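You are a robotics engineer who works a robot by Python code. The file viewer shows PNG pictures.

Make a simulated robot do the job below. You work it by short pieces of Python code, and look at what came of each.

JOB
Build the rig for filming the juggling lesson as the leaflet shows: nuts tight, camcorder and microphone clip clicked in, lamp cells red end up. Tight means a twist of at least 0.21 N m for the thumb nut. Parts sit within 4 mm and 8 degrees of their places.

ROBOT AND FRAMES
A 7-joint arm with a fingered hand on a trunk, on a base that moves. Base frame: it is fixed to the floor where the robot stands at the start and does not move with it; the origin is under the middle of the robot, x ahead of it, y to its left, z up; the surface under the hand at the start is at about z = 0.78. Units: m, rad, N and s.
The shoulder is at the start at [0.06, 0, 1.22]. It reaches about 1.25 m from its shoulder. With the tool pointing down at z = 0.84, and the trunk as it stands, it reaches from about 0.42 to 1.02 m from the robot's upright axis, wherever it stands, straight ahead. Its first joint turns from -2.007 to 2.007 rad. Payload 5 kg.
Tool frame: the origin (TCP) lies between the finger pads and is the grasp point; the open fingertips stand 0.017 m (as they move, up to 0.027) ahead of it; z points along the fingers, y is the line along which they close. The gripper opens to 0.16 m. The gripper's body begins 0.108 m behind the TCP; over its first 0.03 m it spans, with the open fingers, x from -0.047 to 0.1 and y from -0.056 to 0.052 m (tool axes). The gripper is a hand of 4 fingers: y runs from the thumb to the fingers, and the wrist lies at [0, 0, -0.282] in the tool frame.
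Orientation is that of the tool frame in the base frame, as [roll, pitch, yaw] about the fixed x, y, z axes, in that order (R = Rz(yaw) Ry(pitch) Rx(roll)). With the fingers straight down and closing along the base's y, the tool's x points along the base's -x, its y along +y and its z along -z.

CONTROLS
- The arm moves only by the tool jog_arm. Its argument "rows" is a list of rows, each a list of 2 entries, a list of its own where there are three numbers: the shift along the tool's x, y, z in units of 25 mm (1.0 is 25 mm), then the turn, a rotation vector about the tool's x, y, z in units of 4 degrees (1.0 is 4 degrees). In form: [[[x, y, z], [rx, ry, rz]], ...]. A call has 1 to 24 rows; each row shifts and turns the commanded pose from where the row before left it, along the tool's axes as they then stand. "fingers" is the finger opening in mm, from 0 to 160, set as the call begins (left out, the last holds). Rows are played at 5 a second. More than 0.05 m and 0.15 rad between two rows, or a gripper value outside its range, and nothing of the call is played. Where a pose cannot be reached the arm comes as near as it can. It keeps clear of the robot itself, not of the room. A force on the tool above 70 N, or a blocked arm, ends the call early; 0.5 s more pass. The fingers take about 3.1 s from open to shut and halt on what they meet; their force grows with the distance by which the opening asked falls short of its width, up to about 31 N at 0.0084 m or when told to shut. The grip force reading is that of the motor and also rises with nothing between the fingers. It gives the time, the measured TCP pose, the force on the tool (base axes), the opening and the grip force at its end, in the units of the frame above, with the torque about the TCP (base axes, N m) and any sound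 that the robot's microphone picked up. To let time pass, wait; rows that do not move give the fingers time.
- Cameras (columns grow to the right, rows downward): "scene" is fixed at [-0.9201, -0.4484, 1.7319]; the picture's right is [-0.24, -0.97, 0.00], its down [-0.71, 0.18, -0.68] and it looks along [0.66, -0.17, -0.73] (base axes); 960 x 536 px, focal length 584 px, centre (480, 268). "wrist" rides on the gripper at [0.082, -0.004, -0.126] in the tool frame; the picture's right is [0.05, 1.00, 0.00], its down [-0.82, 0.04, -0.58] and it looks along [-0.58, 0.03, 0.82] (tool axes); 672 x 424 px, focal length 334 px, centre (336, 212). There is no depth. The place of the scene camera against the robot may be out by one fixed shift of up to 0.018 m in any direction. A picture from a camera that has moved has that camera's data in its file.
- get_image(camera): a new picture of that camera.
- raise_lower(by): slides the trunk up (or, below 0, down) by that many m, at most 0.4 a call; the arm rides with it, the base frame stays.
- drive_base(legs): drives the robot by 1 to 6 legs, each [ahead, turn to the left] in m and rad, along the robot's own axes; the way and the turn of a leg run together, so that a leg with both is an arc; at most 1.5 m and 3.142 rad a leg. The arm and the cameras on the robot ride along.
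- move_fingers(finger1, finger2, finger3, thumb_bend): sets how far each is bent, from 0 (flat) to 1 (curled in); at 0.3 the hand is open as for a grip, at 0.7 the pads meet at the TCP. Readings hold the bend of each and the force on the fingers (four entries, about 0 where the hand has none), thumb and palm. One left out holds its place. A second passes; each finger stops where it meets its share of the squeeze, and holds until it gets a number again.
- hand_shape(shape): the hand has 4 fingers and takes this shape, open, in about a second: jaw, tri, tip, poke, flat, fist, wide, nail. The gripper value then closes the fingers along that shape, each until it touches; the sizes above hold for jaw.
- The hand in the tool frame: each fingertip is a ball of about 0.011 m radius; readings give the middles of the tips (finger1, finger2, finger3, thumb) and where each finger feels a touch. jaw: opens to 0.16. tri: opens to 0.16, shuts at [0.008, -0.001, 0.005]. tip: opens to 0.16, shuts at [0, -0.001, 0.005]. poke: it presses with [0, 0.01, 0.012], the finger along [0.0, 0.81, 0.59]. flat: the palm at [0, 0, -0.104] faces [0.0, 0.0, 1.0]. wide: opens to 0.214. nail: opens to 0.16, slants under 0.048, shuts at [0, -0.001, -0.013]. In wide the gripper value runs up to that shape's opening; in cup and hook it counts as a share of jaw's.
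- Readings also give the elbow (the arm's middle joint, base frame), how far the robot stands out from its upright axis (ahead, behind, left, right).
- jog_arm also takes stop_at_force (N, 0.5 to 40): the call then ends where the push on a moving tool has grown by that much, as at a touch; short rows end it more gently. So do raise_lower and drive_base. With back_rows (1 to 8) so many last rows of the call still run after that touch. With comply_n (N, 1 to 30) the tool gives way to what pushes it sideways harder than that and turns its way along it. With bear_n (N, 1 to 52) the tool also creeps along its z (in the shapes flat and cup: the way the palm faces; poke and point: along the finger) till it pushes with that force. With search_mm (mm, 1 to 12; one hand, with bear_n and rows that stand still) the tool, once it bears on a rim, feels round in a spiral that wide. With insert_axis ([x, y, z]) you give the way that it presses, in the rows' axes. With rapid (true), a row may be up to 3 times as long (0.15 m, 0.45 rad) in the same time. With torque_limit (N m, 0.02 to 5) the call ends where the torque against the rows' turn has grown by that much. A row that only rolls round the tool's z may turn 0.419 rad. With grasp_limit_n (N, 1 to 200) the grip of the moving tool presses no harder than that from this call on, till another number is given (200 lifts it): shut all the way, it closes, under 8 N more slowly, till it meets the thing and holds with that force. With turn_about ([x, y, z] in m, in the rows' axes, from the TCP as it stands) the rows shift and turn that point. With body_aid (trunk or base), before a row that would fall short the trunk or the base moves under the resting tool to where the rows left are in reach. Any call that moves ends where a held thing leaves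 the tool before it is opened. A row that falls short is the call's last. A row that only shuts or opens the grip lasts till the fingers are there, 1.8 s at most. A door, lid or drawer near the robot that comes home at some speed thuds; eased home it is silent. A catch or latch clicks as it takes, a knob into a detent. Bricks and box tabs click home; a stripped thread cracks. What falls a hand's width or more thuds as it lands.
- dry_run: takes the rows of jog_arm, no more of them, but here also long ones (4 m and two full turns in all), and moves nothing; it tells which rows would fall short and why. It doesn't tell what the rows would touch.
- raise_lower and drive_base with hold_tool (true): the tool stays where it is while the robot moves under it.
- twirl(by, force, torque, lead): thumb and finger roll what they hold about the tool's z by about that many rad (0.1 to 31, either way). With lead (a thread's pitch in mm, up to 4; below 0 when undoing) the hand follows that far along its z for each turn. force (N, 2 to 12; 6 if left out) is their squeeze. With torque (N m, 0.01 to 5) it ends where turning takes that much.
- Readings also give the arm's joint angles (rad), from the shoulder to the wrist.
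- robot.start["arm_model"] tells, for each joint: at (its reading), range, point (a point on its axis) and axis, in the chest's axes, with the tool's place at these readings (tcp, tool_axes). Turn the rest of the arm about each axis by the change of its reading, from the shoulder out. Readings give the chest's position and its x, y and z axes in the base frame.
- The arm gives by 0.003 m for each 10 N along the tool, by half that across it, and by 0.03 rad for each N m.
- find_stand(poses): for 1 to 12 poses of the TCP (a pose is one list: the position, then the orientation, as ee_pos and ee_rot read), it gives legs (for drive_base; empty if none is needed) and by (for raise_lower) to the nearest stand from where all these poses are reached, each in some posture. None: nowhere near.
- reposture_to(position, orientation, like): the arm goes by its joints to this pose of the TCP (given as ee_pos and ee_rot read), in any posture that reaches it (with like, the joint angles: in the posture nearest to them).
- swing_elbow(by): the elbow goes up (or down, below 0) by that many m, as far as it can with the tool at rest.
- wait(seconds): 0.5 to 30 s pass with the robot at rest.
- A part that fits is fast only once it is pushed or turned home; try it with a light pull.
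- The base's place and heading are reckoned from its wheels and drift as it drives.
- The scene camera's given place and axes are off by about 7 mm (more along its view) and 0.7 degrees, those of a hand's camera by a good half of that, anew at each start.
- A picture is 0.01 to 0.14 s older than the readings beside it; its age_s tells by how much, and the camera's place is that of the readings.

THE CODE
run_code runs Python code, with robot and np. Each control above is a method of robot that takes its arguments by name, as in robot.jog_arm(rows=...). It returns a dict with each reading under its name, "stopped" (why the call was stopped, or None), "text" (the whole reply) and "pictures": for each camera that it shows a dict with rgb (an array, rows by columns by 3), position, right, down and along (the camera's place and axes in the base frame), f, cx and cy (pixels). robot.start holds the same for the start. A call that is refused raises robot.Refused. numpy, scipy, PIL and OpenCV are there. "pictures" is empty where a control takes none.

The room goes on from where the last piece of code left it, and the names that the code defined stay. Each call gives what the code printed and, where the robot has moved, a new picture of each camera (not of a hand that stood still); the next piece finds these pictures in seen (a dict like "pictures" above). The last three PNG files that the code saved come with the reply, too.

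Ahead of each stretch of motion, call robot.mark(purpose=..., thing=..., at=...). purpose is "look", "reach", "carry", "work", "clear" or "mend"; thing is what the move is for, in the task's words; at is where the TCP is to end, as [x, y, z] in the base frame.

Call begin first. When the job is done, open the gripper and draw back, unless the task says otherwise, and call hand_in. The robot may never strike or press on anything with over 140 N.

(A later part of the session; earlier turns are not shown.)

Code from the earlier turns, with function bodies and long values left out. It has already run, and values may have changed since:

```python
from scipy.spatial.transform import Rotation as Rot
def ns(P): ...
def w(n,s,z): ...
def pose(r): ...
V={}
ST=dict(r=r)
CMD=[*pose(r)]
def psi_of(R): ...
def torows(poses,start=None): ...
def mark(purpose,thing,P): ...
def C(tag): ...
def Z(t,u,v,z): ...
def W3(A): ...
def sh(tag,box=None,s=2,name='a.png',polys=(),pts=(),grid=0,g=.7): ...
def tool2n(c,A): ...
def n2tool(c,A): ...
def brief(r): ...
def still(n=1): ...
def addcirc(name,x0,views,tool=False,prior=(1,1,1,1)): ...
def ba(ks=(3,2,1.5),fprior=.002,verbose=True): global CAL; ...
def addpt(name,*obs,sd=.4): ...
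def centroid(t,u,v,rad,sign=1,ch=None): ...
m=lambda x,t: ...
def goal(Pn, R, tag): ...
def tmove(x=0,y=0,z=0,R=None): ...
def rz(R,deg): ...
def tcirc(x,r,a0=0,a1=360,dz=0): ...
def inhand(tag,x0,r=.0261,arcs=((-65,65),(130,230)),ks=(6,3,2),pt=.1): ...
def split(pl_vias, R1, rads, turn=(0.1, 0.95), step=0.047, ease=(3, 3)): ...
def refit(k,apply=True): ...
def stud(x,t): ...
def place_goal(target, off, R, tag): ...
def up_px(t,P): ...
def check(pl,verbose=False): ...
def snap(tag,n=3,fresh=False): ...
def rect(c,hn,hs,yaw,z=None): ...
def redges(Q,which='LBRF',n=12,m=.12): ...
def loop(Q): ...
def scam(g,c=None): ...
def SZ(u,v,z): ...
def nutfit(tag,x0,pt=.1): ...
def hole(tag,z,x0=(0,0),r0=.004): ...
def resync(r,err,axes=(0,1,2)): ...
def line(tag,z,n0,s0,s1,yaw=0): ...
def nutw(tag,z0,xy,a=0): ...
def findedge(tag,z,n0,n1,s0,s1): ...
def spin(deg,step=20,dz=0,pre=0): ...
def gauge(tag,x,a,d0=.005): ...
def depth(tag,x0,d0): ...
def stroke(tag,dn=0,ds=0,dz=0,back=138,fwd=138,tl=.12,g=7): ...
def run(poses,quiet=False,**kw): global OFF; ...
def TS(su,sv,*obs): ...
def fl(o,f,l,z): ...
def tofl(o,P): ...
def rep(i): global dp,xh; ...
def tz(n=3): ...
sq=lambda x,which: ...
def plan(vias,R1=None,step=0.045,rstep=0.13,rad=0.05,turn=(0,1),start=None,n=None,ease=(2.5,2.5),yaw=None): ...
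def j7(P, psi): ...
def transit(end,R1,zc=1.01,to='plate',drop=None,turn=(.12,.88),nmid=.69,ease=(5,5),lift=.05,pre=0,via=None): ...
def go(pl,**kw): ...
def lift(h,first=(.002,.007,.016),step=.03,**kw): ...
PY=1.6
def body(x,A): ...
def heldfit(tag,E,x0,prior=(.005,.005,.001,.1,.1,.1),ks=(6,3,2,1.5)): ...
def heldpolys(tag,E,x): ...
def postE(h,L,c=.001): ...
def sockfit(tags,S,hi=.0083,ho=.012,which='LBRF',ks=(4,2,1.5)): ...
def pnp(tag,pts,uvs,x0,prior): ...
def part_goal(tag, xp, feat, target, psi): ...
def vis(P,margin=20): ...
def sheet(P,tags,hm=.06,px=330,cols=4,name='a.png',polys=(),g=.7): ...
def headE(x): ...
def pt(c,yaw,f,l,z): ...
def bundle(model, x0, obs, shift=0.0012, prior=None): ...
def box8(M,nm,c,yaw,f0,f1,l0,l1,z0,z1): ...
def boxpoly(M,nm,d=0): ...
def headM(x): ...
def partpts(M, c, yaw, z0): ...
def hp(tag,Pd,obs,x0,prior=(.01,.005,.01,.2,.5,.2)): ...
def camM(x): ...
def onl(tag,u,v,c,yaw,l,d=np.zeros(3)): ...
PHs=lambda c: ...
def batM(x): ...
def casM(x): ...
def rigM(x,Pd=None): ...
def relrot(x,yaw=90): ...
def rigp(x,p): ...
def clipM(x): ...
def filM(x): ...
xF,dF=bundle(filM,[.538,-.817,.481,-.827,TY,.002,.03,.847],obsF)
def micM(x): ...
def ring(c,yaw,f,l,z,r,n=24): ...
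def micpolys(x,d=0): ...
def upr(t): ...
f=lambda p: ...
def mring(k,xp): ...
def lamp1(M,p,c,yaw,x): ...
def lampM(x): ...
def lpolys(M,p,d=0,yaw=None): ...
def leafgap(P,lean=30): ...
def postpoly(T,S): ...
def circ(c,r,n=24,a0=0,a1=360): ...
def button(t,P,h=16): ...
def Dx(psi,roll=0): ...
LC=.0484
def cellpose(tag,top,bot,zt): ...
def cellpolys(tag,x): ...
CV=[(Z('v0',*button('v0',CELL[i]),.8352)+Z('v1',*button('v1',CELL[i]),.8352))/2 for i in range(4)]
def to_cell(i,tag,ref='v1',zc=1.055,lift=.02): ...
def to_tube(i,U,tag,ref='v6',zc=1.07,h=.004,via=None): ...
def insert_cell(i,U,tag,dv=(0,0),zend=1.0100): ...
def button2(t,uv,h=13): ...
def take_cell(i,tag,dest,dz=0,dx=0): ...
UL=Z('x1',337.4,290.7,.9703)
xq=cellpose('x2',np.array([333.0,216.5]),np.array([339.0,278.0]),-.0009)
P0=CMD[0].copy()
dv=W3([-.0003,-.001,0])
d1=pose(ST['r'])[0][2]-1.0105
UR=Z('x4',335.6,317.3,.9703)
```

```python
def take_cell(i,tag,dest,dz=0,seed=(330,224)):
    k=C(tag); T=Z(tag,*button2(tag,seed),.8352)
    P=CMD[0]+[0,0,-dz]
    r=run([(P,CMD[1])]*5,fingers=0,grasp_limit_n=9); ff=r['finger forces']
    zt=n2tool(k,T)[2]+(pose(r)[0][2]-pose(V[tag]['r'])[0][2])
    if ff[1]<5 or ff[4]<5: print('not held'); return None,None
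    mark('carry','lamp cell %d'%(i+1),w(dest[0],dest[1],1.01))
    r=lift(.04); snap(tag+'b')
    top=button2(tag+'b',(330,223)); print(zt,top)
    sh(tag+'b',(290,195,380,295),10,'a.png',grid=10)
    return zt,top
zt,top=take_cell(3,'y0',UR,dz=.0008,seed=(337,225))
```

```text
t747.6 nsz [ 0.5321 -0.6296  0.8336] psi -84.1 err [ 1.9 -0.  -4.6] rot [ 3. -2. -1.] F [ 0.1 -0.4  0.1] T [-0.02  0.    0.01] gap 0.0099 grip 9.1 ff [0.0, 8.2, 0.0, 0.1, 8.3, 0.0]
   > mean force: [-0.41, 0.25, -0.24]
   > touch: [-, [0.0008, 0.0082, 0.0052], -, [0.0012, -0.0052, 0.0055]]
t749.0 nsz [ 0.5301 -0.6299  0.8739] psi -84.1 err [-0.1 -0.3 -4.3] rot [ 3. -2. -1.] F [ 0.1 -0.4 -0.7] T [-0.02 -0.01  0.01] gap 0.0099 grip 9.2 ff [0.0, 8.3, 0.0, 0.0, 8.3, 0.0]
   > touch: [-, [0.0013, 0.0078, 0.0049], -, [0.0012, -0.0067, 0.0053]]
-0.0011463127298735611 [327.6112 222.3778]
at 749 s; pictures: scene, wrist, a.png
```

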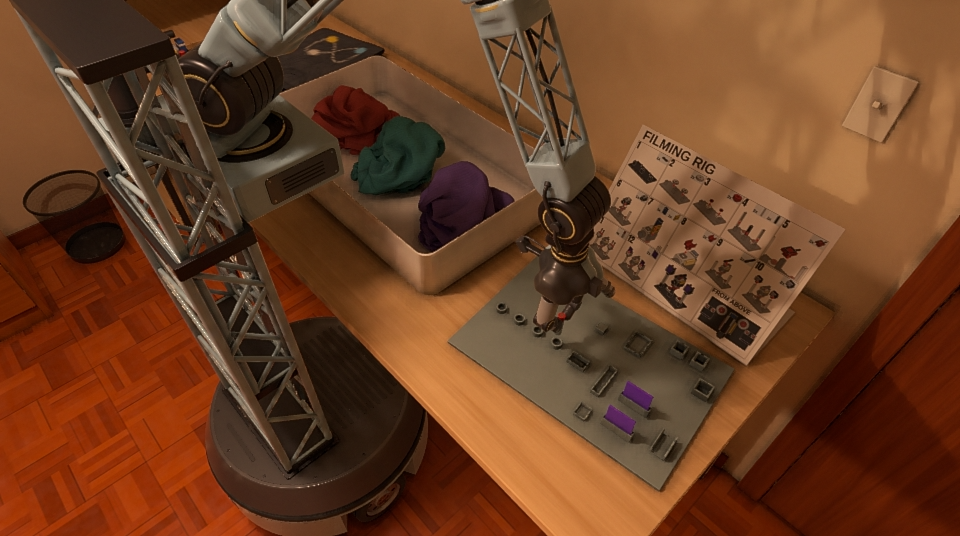

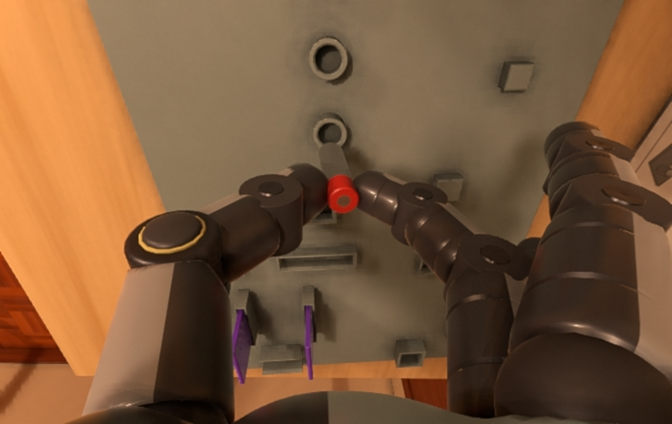

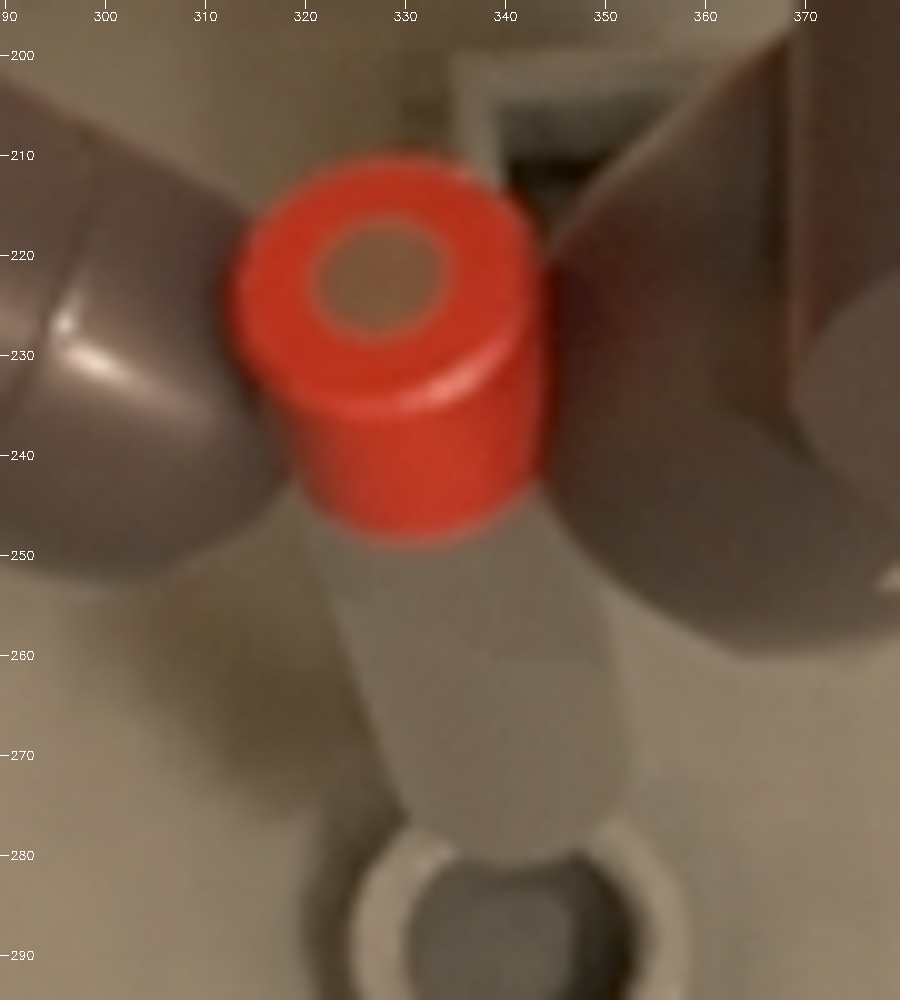

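```python
xq=cellpose('y0b',top,np.array([342.8,281.0]),zt)
r=to_tube(3,UR,'y1',ref='x2',zc=1.09,h=.005)
```

```text
top [ 0.      0.0033 -0.0011] dir [ 0.023 -0.135  0.991] bottom [ 0.0012 -0.0032  0.0468] world dir [-0.072  0.012 -0.997]
yaw 176, j7 -85 -> -97
t754.3 nsz [0.3323 0.7237 1.0483] psi 91.6 err [ 6.   2.8 -6.2] rot [1. 1. 1.] F [ 0.1  0.  -0.7] T [-0.    0.01 -0.02] gap 0.0099 grip 8.9 ff [0.0, 7.8, 0.0, 0.0, 7.8, 0.1]
   > touch: [-, [0.0007, 0.0075, 0.005], -, [0.0006, -0.0057, 0.0048]]
   joints [-0.995, 0.948, 0.695, 1.26, -0.459, 1.101, -1.463]
hover foot [0.3291 0.7235 1.0015]
t755.6 nsz [0.3275 0.7212 1.0212] psi 91.6 err [ 1.2  0.3 -7.3] rot [1. 1. 1.] F [-0.  -0.4 -0.3] T [ 0.02 -0.02 -0.06] gap 0.0099 grip 9.2 ff [0.0, 7.7, 0.1, 0.0, 7.8, 0.1]
   > touch: [-, [0.0003, 0.0076, 0.005], -, [0.0006, -0.0059, 0.0054]]
foot [0.3243 0.7218 0.9744] tube [0.3229 0.721  0.9703]
at 756 s; pictures: scene, wrist, a.png
```

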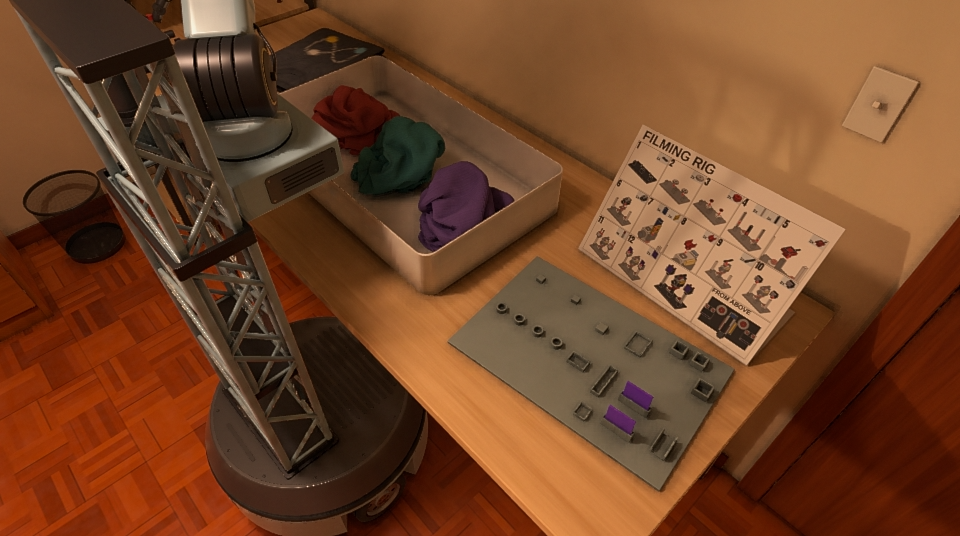

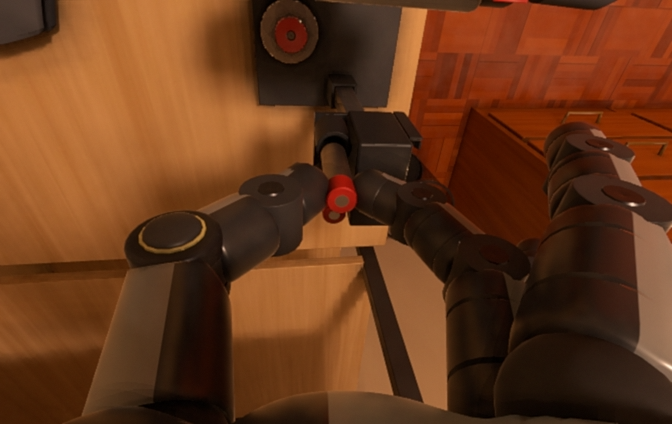

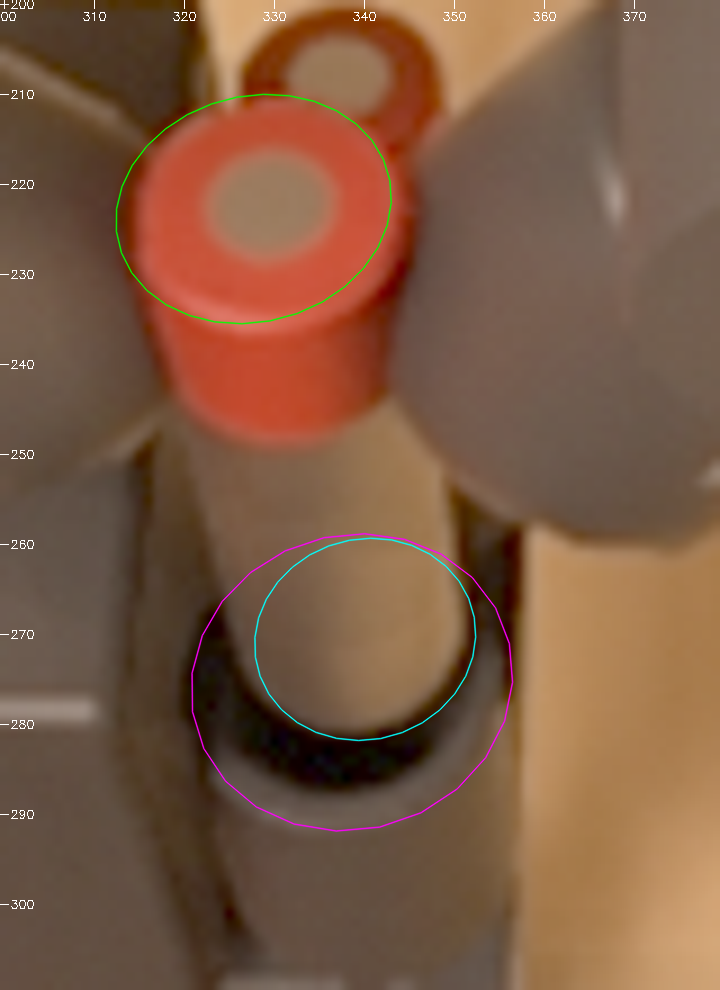

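```python
xq=cellpose('y1',np.array([329.5,222.4]),np.array([339.8,281.0]),zt)
print('foot',tool2n(C('y1'),body(xq,[0,0,LC])))
Pg,Rg=part_goal('y1',xq,[0,0,LC],UR+[0,0,.002],PY+90); print(ns(Pg-CMD[0]))
d1=pose(ST['r'])[0][2]+(Pg-CMD[0])[2]-1.0103; print(d1)
mark('carry','lamp cell 4',Pg-[0,0,d1])
Rm=CMD[1]@Rot.from_rotvec(Rot.from_matrix(CMD[1].T@Rg).as_rotvec()/2).as_matrix()
r=run([((CMD[0]+Pg)/2,Rm),(Pg,Rg)]+[(Pg-[0,0,d1*d],Rg) for d in (.3,.65,.9,1)],stop_at_force=2.5); snap('y2')
foot=tool2n(C('y2'),body(xq,[0,0,LC])); b=button2('y2',(329.5,222.4)); print(foot,b)
sh('y2',(290,190,390,310),7,'a.png',grid=10,g=.5,polys=cellpolys('y2',xq)[::2]+[circ(UR,.0105)])
if foot[2]<.9655 and np.linalg.norm(b-[329.5,222.4])<3:
    mark('clear','lamp cell 4',CMD[0])
    r=run(still(3),fingers=21); snap('y3')
    sh('y3',(280,170,400,315),6,'b.png',grid=10,g=.5,polys=[circ(np.r_[UR[:2],.9925],.0071)])
```

```text
top [ 0.      0.0025 -0.0011] dir [ 0.021 -0.092  0.996] bottom [ 0.001 -0.002  0.047] world dir [-0.045  0.001 -0.999]
foot [0.323  0.722  0.9744]
[-0.0022 -0.001  -0.0019]
0.008976733831123074
t757.2 nsz [0.3262 0.7201 1.0094] psi 91.6 err [ 2.1  0.2 -8.2] rot [ 4.  4. -1.] F [-0.6 -0.1 -0.7] T [-0.02  0.01 -0.03] gap 0.0099 grip 9.0 ff [0.0, 7.8, 0.1, 0.0, 7.8, 0.0]
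   > touch: [-, [0.0011, 0.0073, 0.0045], -, [0.0005, -0.0057, 0.0048]]
[0.3234 0.7203 0.962 ] [329.5231 222.2607]
t759.1 nsz [0.3262 0.72   1.0099] psi 91.8 err [ 2.   0.1 -7.7] rot [ 4.  4. -4.] F [-0.5 -0.1  0. ] T [ 0.03  0.02 -0.03] gap 0.02 grip 0.0 ff [0.0, 0.0, 0.0, 0.0, 0.1, 0.0]
   > mean force: [-0.09, 0.14, -0.04]
at 759 s; pictures: scene, wrist, a.png, b.png
```

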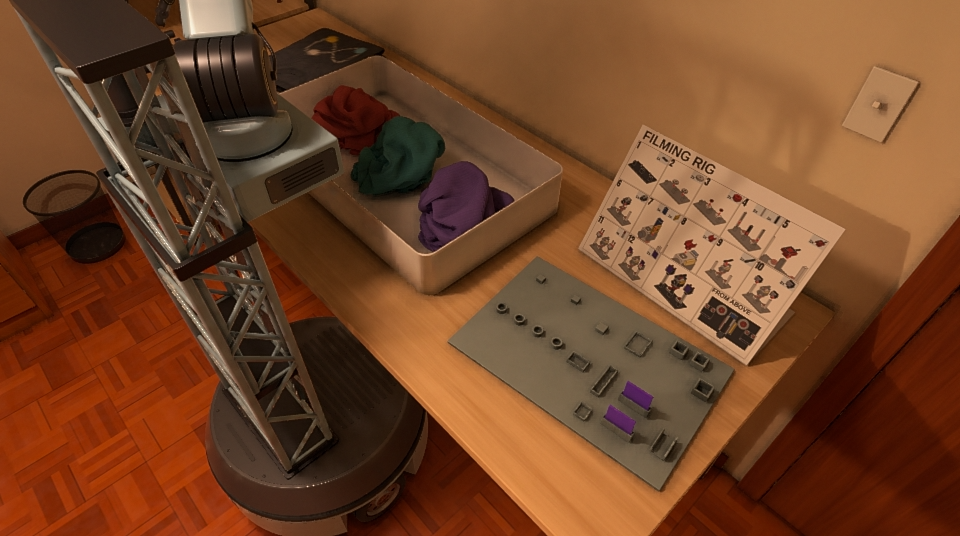

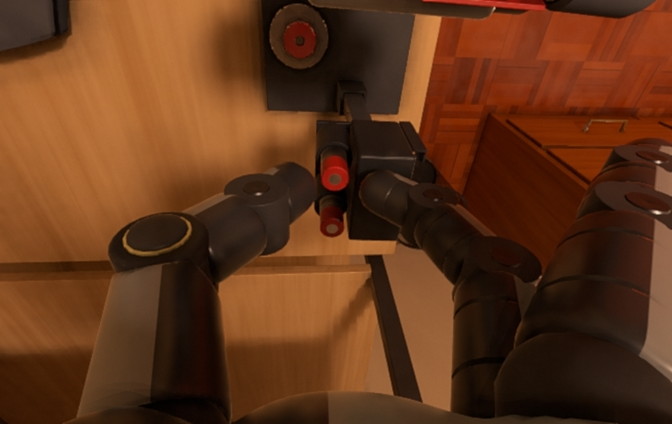

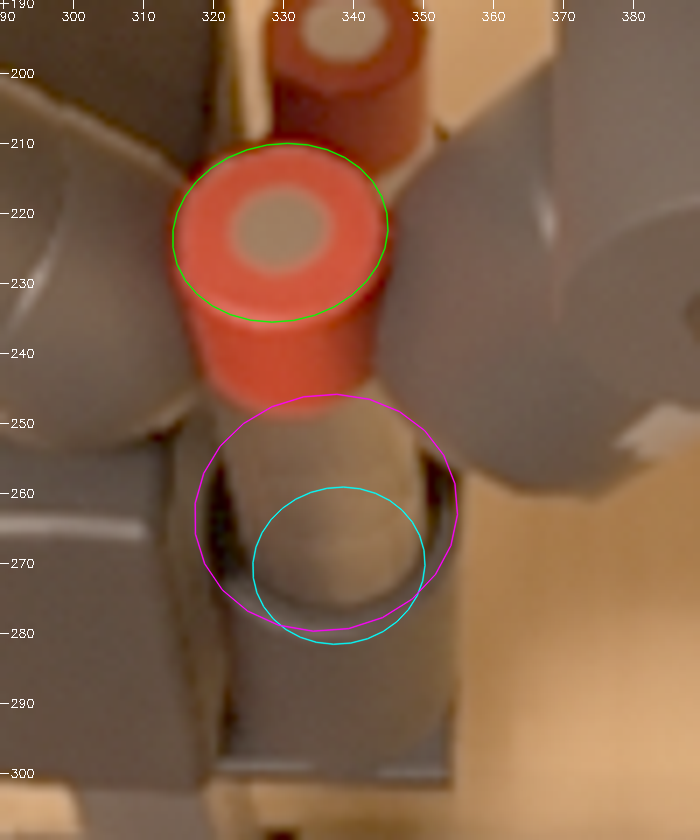

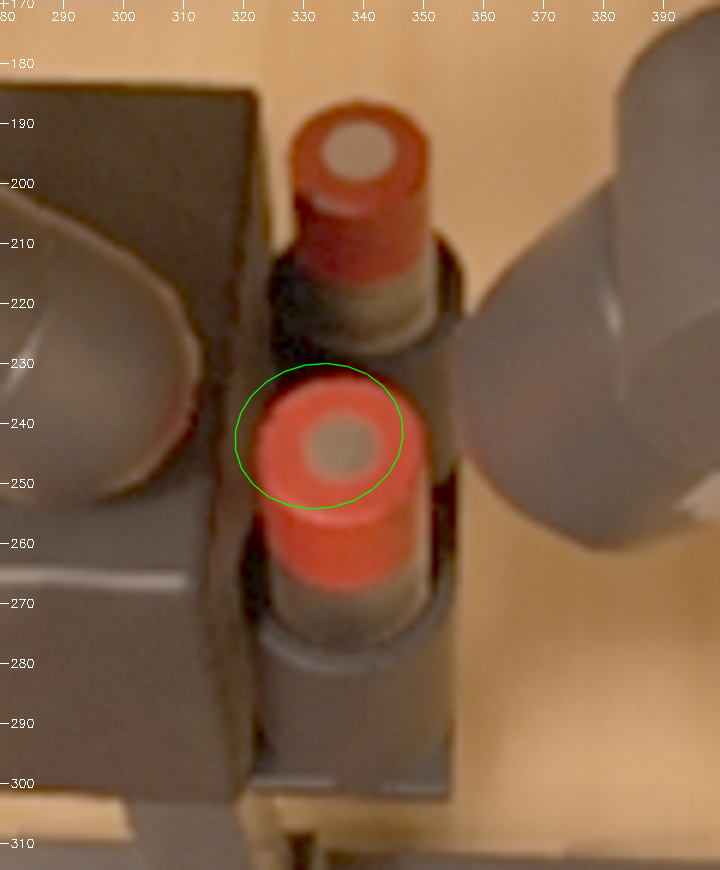

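```python
print(xF)
sh('r4',(365,150,410,315),6,'a.png',grid=10,g=.45)
sh('r7',(360,205,400,340),8,'b.png',grid=10,g=.45)
sheet(np.array([.51,-.817,.825]),['y0b','x0b','e2','l0','l2','t1'],hm=.065,px=500,cols=3,name='c.png')
```

```text
[ 0.5369 -0.8114  0.4785 -0.822   9.9425  0.0019  0.0247  0.8468]
at 759 s; pictures: a.png, b.png, c.png
```

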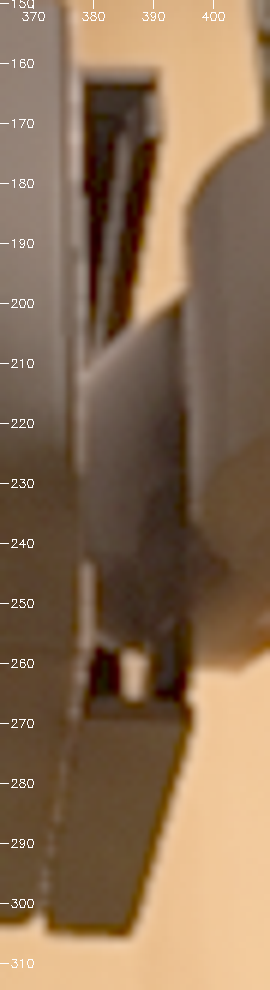

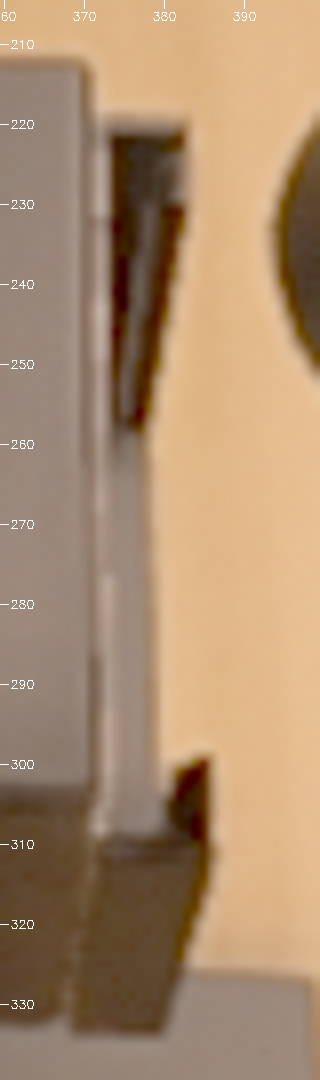

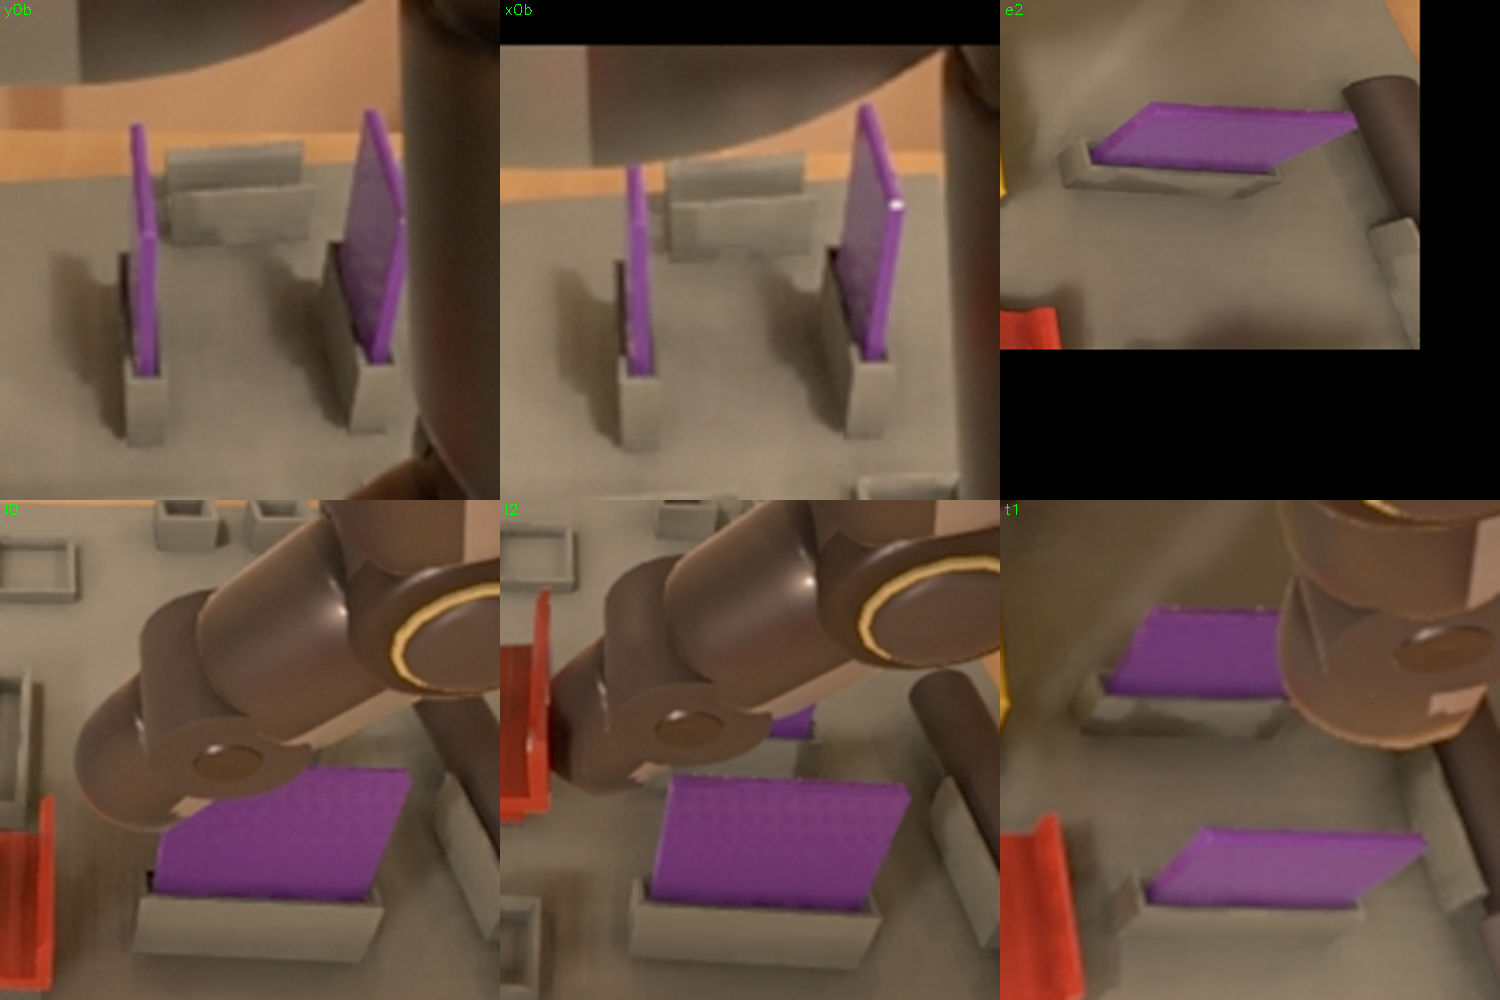

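```python
FY=xF[4]; RF=Dx(FY-90,-.09); FT=np.array([0.,.0008,-.0015])
FA=np.array([xF[0]+.0007,xF[1]-.0007,xF[7]])
Pg,Rg=place_goal(FA+[0,0,.026],FT,RF,'y0')
pl=transit(Pg,Rg,zc=1.078,to='tray',drop=.08,lift=.03,nmid=.67)
for P,R in pl[12:]: print(np.round(ns(P),3),round(psi_of(R)))
dr=robot.dry_run(rows=torows(pl))['text']; print(dr[:100])
if 'every row is in reach' in dr:
    mark('reach','filter 1',Pg-[0,0,.026])
    r=go(pl,fingers=22); snap('f0')
    M=filM(xF)
    sh('f0',(250,150,470,350),4.5,'a.png',grid=10,polys=boxpoly(M,'a')+boxpoly(M,'b'))
```

```text
yaw -172, j7 -81 -> -78
[ 0.669 -0.167  1.083] -6
[ 0.664 -0.262  1.083] -17
[ 0.653 -0.356  1.082] -29
[ 0.636 -0.45   1.082] -41
[ 0.614 -0.543  1.081] -52
[ 0.588 -0.635  1.08 ] -64
[ 0.561 -0.726  1.079] -75
[ 0.538 -0.802  1.045] -80
[ 0.535 -0.812  0.975] -80
[ 0.535 -0.812  0.923] -80
[ 0.535 -0.812  0.89 ] -80
[ 0.535 -0.812  0.875] -80
every row is in reach
fingertips at the last pose, as now bent (base frame): [[-0.359, -0.933, 0.891
t764.9 nsz [ 0.5395 -0.8114  0.8688] psi -80.1 err [ 4.5  0.1 -6.5] rot [-2. -1. -1.] F [-0.4  0.5  0.6] T [-0.01 -0.02  0.02] gap 0.0217 grip 0.1 ff [0.0, 0.0, 0.0, 0.0, 0.0, 0.0]
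   joints [1.161, 0.974, -0.159, 1.457, 0.344, 0.726, -1.634]
at 765 s; pictures: scene, wrist, a.png
```

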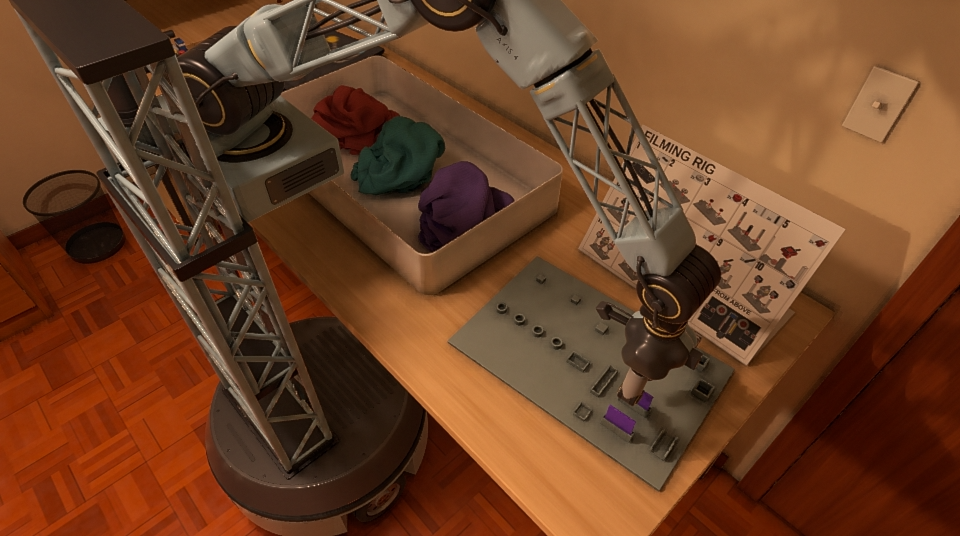

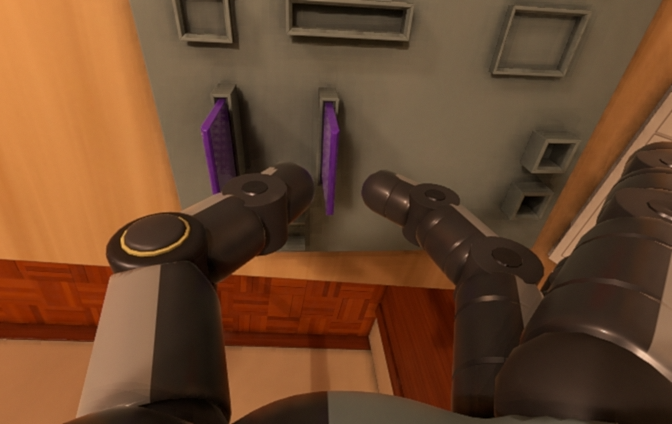

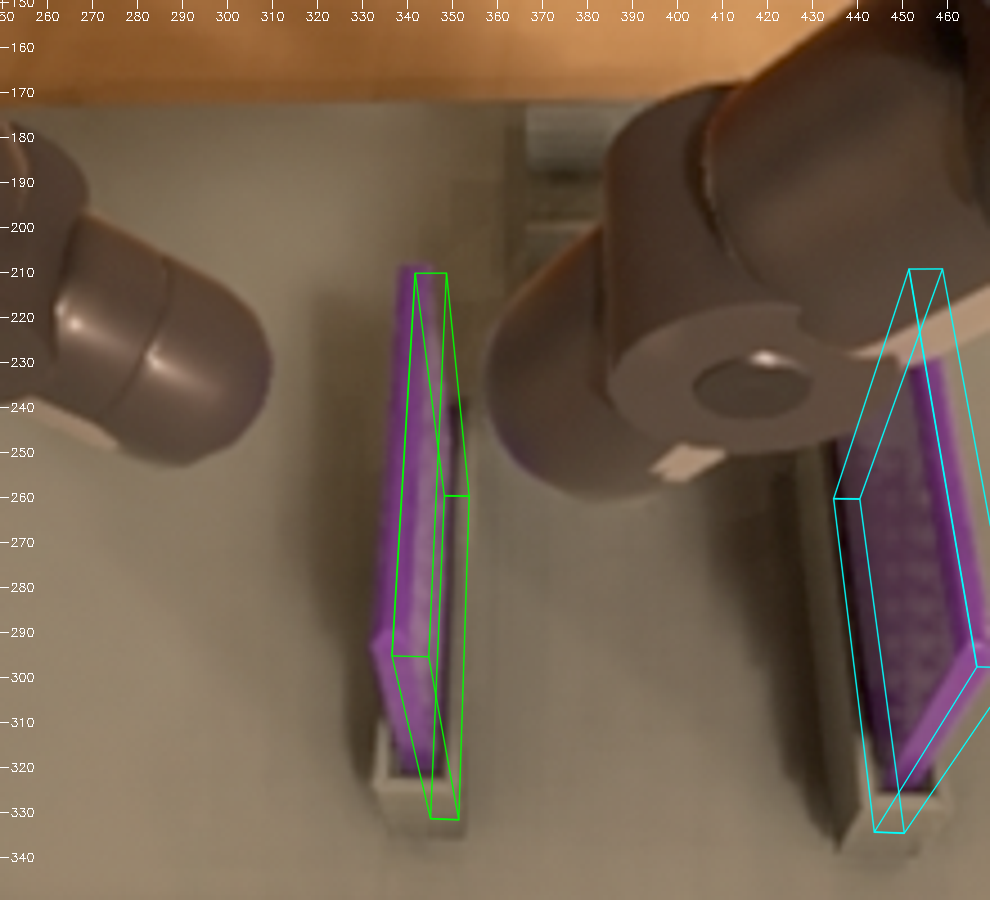

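```python
A_=Z('f0',341.5,208.3,.8468); B_=Z('f0',336.2,292.3,.8468); FA=(A_+B_)/2; d=B_-A_; print(FA,np.linalg.norm(d),np.degrees(np.arctan2(-d[0],d[1])))
Pg,Rg=place_goal(FA,FT,RF,'f0')
Pg=Pg+W3([.001,0,0])
mark('reach','filter 1',Pg)
r=run(plan([Pg],Rg,step=.010,ease=(1.5,2.5)),fingers=16); snap('f1'); print(np.array(r['fingertips'])[[1,3]])
print(n2tool(C('f1'),FA))
sh('f1',(280,160,400,320),6,'a.png',grid=10,polys=[[A_,B_]])
```

```text
[ 0.5392 -0.8124  0.8468] 0.04916380642016039 9.879801607187705
t766.2 nsz [ 0.5381 -0.8109  0.8454] psi -80.2 err [ 2.7  1.3 -5.9] rot [ 3. -0.  1.] F [-0.3 -0.2  0. ] T [-0.02 -0.02  0.01] gap 0.0148 grip 0.0 ff [0.0, 0.1, 0.0, 0.0, 0.1, 0.0]
readings differ by 3.1 mm; camera pose used
[[ 0.0006  0.0177  0.0077]
 [ 0.0002 -0.0214  0.0036]]
[ 0.0001  0.0034 -0.0002]
at 766 s; pictures: scene, wrist, a.png
```

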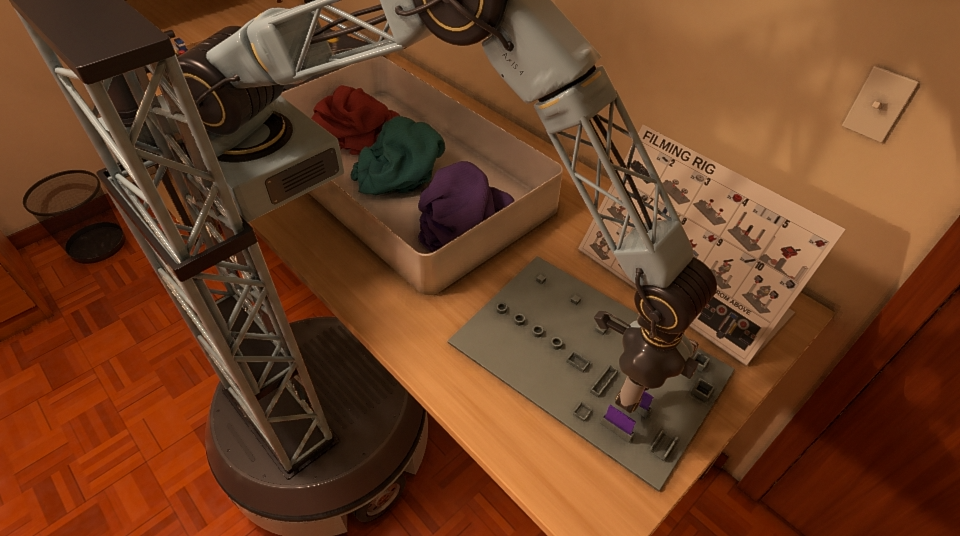

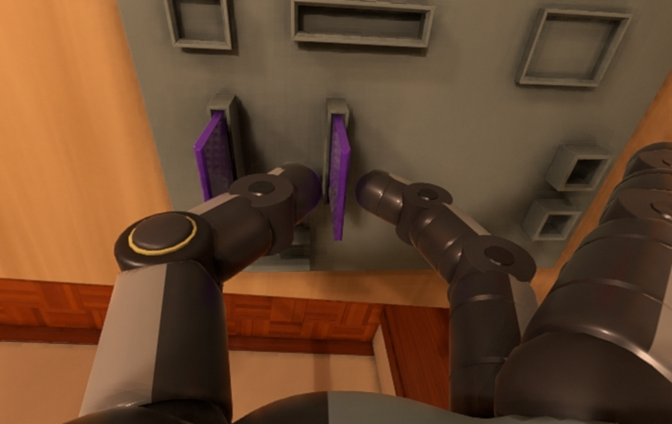

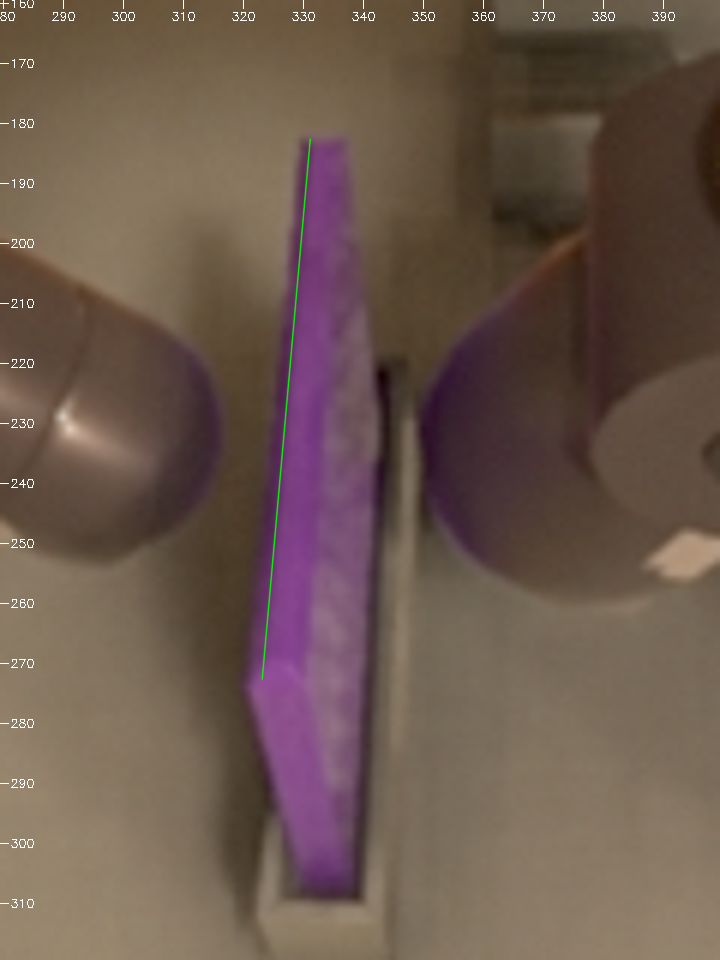

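```python
P=CMD[0]-[0,0,.001]
r=run([(P,CMD[1])]*5,fingers=0,grasp_limit_n=11); ff=r['finger forces']; snap('f2'); print(np.array(r['fingertips']))
sh('f2',(280,160,400,320),6,'a.png',grid=10)
if ff[1]>5 and ff[4]>5:
    mark('carry','filter 1',w(.278,.7365,1.01))
    r=lift(.04); snap('f3')
    sh('f3',(280,160,400,320),6,'b.png',grid=10)
```

```text
t767.7 nsz [ 0.5369 -0.8126  0.8431] psi -80.2 err [ 1.6 -0.4 -7.2] rot [ 3. -0.  1.] F [ 0.6  0.5 -0.3] T [ 0.03 -0.05  0.  ] gap 0.0 grip 11.1 ff [0.1, 10.2, 0.0, 0.1, 9.4, 0.0]
   > mean force: [0.06, -0.44, 0.52]
   > touch: [-, [0.0, 0.0029, 0.0056], -, [0.0004, -0.0022, 0.0041]]
[[ 0.0295  0.1142 -0.0059]
 [ 0.0002  0.01    0.006 ]
 [-0.0306  0.1137 -0.0058]
 [ 0.0004 -0.0125  0.0046]]
t769.2 nsz [ 0.5355 -0.8143  0.8839] psi -80.0 err [ 0.2 -2.1 -6.4] rot [ 3. -2. -1.] F [ 0.1 -0.2 -0.1] T [0.01 0.   0.02] gap 0.0 grip 11.3 ff [0.0, 10.0, 0.1, 0.0, 9.8, 0.0]
   > touch: [-, [0.0007, 0.0012, 0.0053], -, [0.0, -0.0019, 0.0057]]
at 769 s; pictures: scene, wrist, a.png, b.png
```

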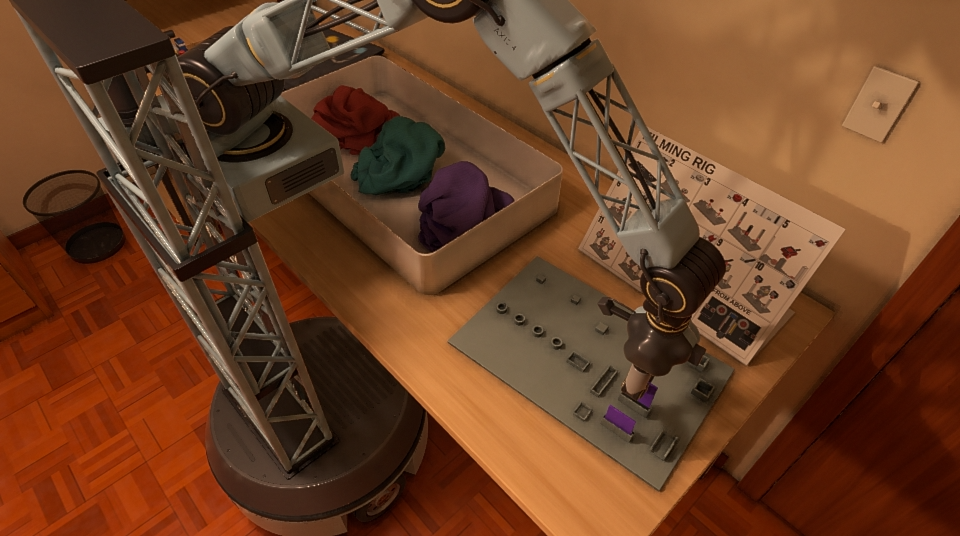

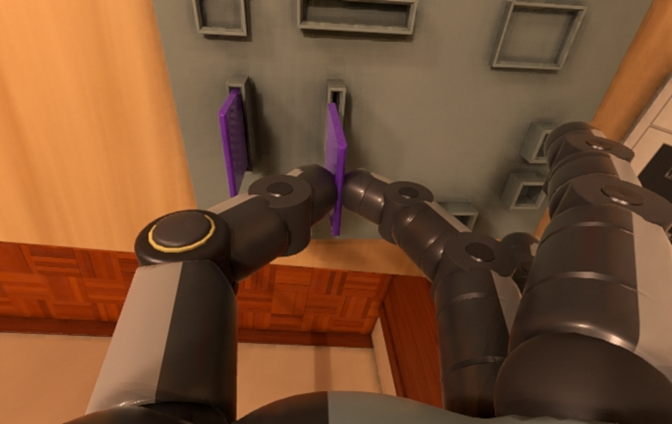

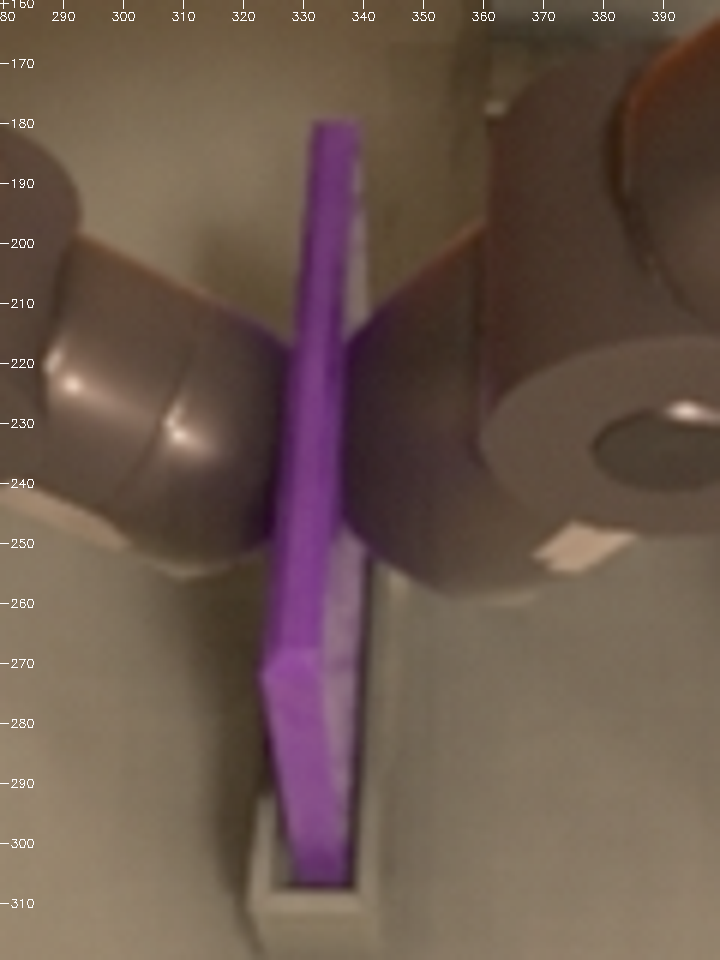

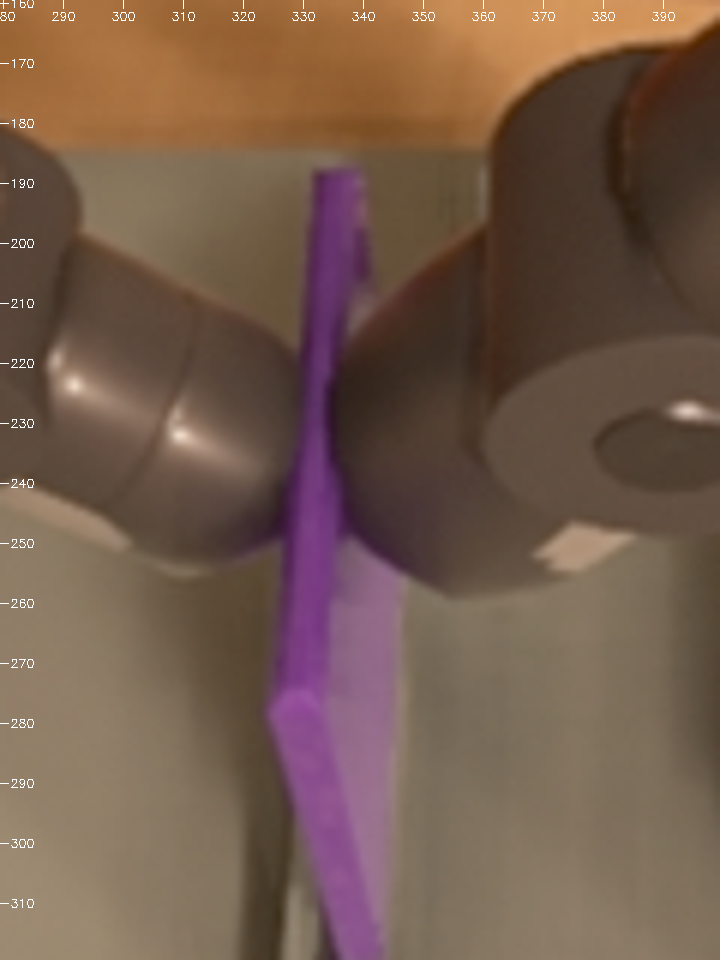

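```python
snap('f4')
FW=.0247; FH=.060
FP={'tR':np.array([-FW,0,0]),'tL':np.array([FW,0,0]),'bL':np.array([FW,0,FH]),'bR':np.array([-FW,0,FH])}
sh('f4',(300,170,380,340),6,'a.png',grid=10)
print(V['f4']['r']['text'][:600])
```

```text
time_s: 769.2
ee_pos: [-0.4586, -0.86, 0.8839]
ee_rot: [3.058, 0.0, 0.673]
contact_force: [-0.1, -0.2, -0.1]
wrist_torque: [0.01, -0.01, 0.02]
finger_gap: 0.0
grip_force: 11.3
shape: tip
bend: [0.23, 0.7, 0.23, 0.7]
finger forces: [0.0, 10.0, 0.1, 0.0, 9.8, 0.0]
fingertips: [[0.0294, 0.0996, 0.0035], [0.0002, 0.01, 0.006], [-0.0306, 0.099, 0.003], [0.0004, -0.0125, 0.0046]]
touch: [-, [0.0007, 0.0012, 0.0053], -, [0.0, -0.0019, 0.0057]]
joint angles: [1.157, 0.956, -0.168, 1.454, 0.323, 0.749, -1.618]
elbow: [-0.2196, -0.6093, 1.4729]
joints allow a turn about the tool's z of: [5.061, -2.094]
at 769 s; pictures: a.png
```

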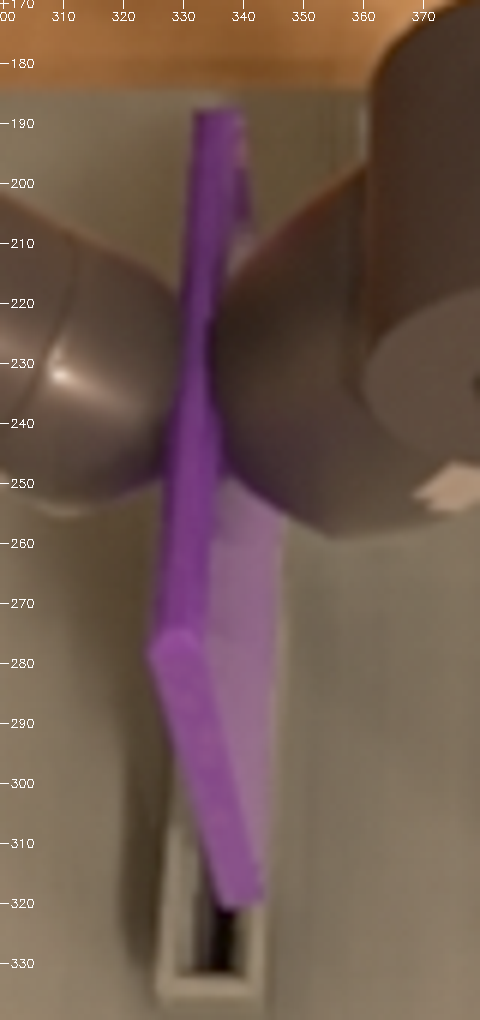

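```python
xf2=hp('f2',FP,[('tR',335.2,179.8),('tL',327.8,270.3)],[0,0,-.002,.09,0,0],prior=(.01,.01,.01,.01,.01,.05))
xf4=hp('f4',FP,[('tR',335.5,187.5),('tL',328.5,276.8),('bL',339.5,320.8)],[0,0,.003,.1,0,0],prior=(.01,.01,.01,.2,.2,.1))
k=C('f4'); print(tool2n(k,body(xf4,np.array(list(FP.values())))))
print(tool2n(C('f2'),body(xf2,np.array(list(FP.values())))))
def filpoly(tag,x):
    q=[[-FW,0,0],[FW,0,0],[FW,0,FH],[-FW,0,FH],[-FW,0,0]]
    return [tool2n(C(tag),body(x,np.array(q)+[0,e,0])) for e in (-.0019,.0019)]
sh('f4',(300,170,380,340),6,'a.png',grid=10,polys=filpoly('f4',xf4))
# holder mouth
print([Z('f4',u,v,.805) for u,v in [(329.3,331.3),(339.8,331.5),(325.8,334.5),(343,335)]])
print([Z('f2',u,v,.805) for u,v in [(325,307.3),(338.7,307.5)]])
```

```text
pnp [-0.0006  0.0014 -0.0016  0.09    0.0001  0.0009] [-0.  0. -0. -0.]
pnp [-0.      0.0012  0.0037  0.094   0.0042 -0.0005] [-0.  0. -0. -0. -0. -0.]
[[ 0.5408 -0.8386  0.8808]
 [ 0.5322 -0.79    0.881 ]
 [ 0.5316 -0.7898  0.821 ]
 [ 0.5401 -0.8385  0.8208]]
[[ 0.5415 -0.8376  0.8457]
 [ 0.5331 -0.7889  0.8457]
 [ 0.5327 -0.7889  0.7857]
 [ 0.5411 -0.8376  0.7857]]
[array([ 0.5384, -0.7869,  0.805 ]), array([ 0.5321, -0.7881,  0.805 ]), array([ 0.54  , -0.7846,  0.805 ]), array([ 0.5297, -0.7865,  0.805 ])]
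[array([ 0.538 , -0.7863,  0.805 ]), array([ 0.5311, -0.7876,  0.805 ])]
at 769 s; pictures: a.png
```

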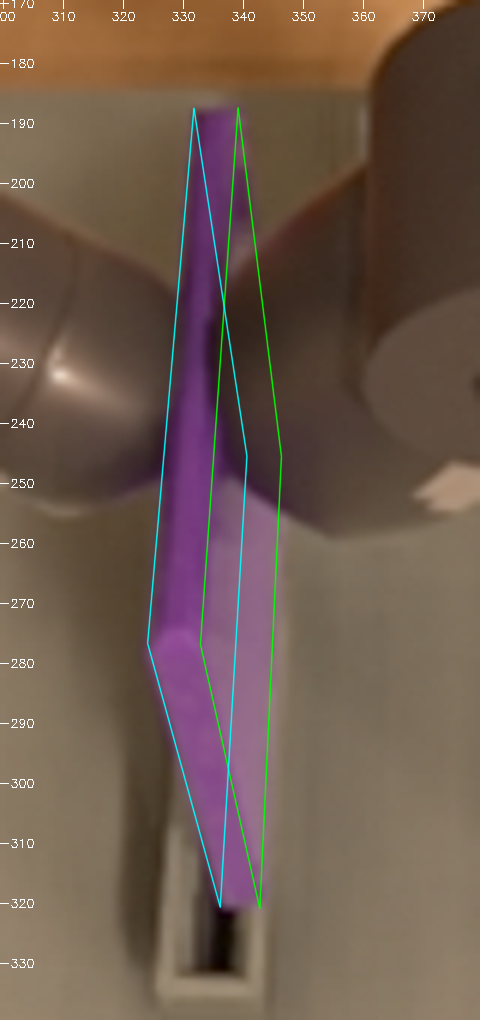

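```python
ST['r']=robot.wait(seconds=4); brief(ST['r']); snap('f5')
sh('f5',(300,170,380,340),6,'a.png',grid=10,polys=filpoly('f5',xf4))
def prof(t):
    im=C(t)['rgb'][::-1,::-1].astype(float); p=(im[...,2]-im[...,1]); 
    a=p[182:194,334:338].mean(1); b=p[315:326,338:341].mean(1)
    return 182+np.interp(.5,(a-a[0])/(a[-1]-a[0]),np.arange(12)), np.round(b)
print(prof('f4'),prof('f5'))
```

```text
t773.2 nsz [ 0.5356 -0.8146  0.8837] psi -80.2 err [ 0.2 -2.4 -6.6] rot [ 3. -0.  1.] F [-1.1 -0.3 -0.1] T [0.   0.01 0.  ] gap 0.0 grip 11.4 ff [0.0, 9.9, 0.0, 0.1, 9.9, 0.0]
   > mean force: [0.05, -0.02, -0.23]
   > touch: [-, [-0.0004, 0.0012, 0.0047], -, [0.0, -0.0018, 0.0047]]
(np.float64(187.54430379746836), array([ 55.,  54.,  53.,  51.,  45.,  31.,  13.,  -1.,  -9., -10., -10.])) (np.float64(187.60714285714286), array([ 55.,  55.,  54.,  53.,  47.,  33.,  13.,  -1.,  -8., -10., -10.]))
at 773 s; pictures: scene, wrist, a.png
```

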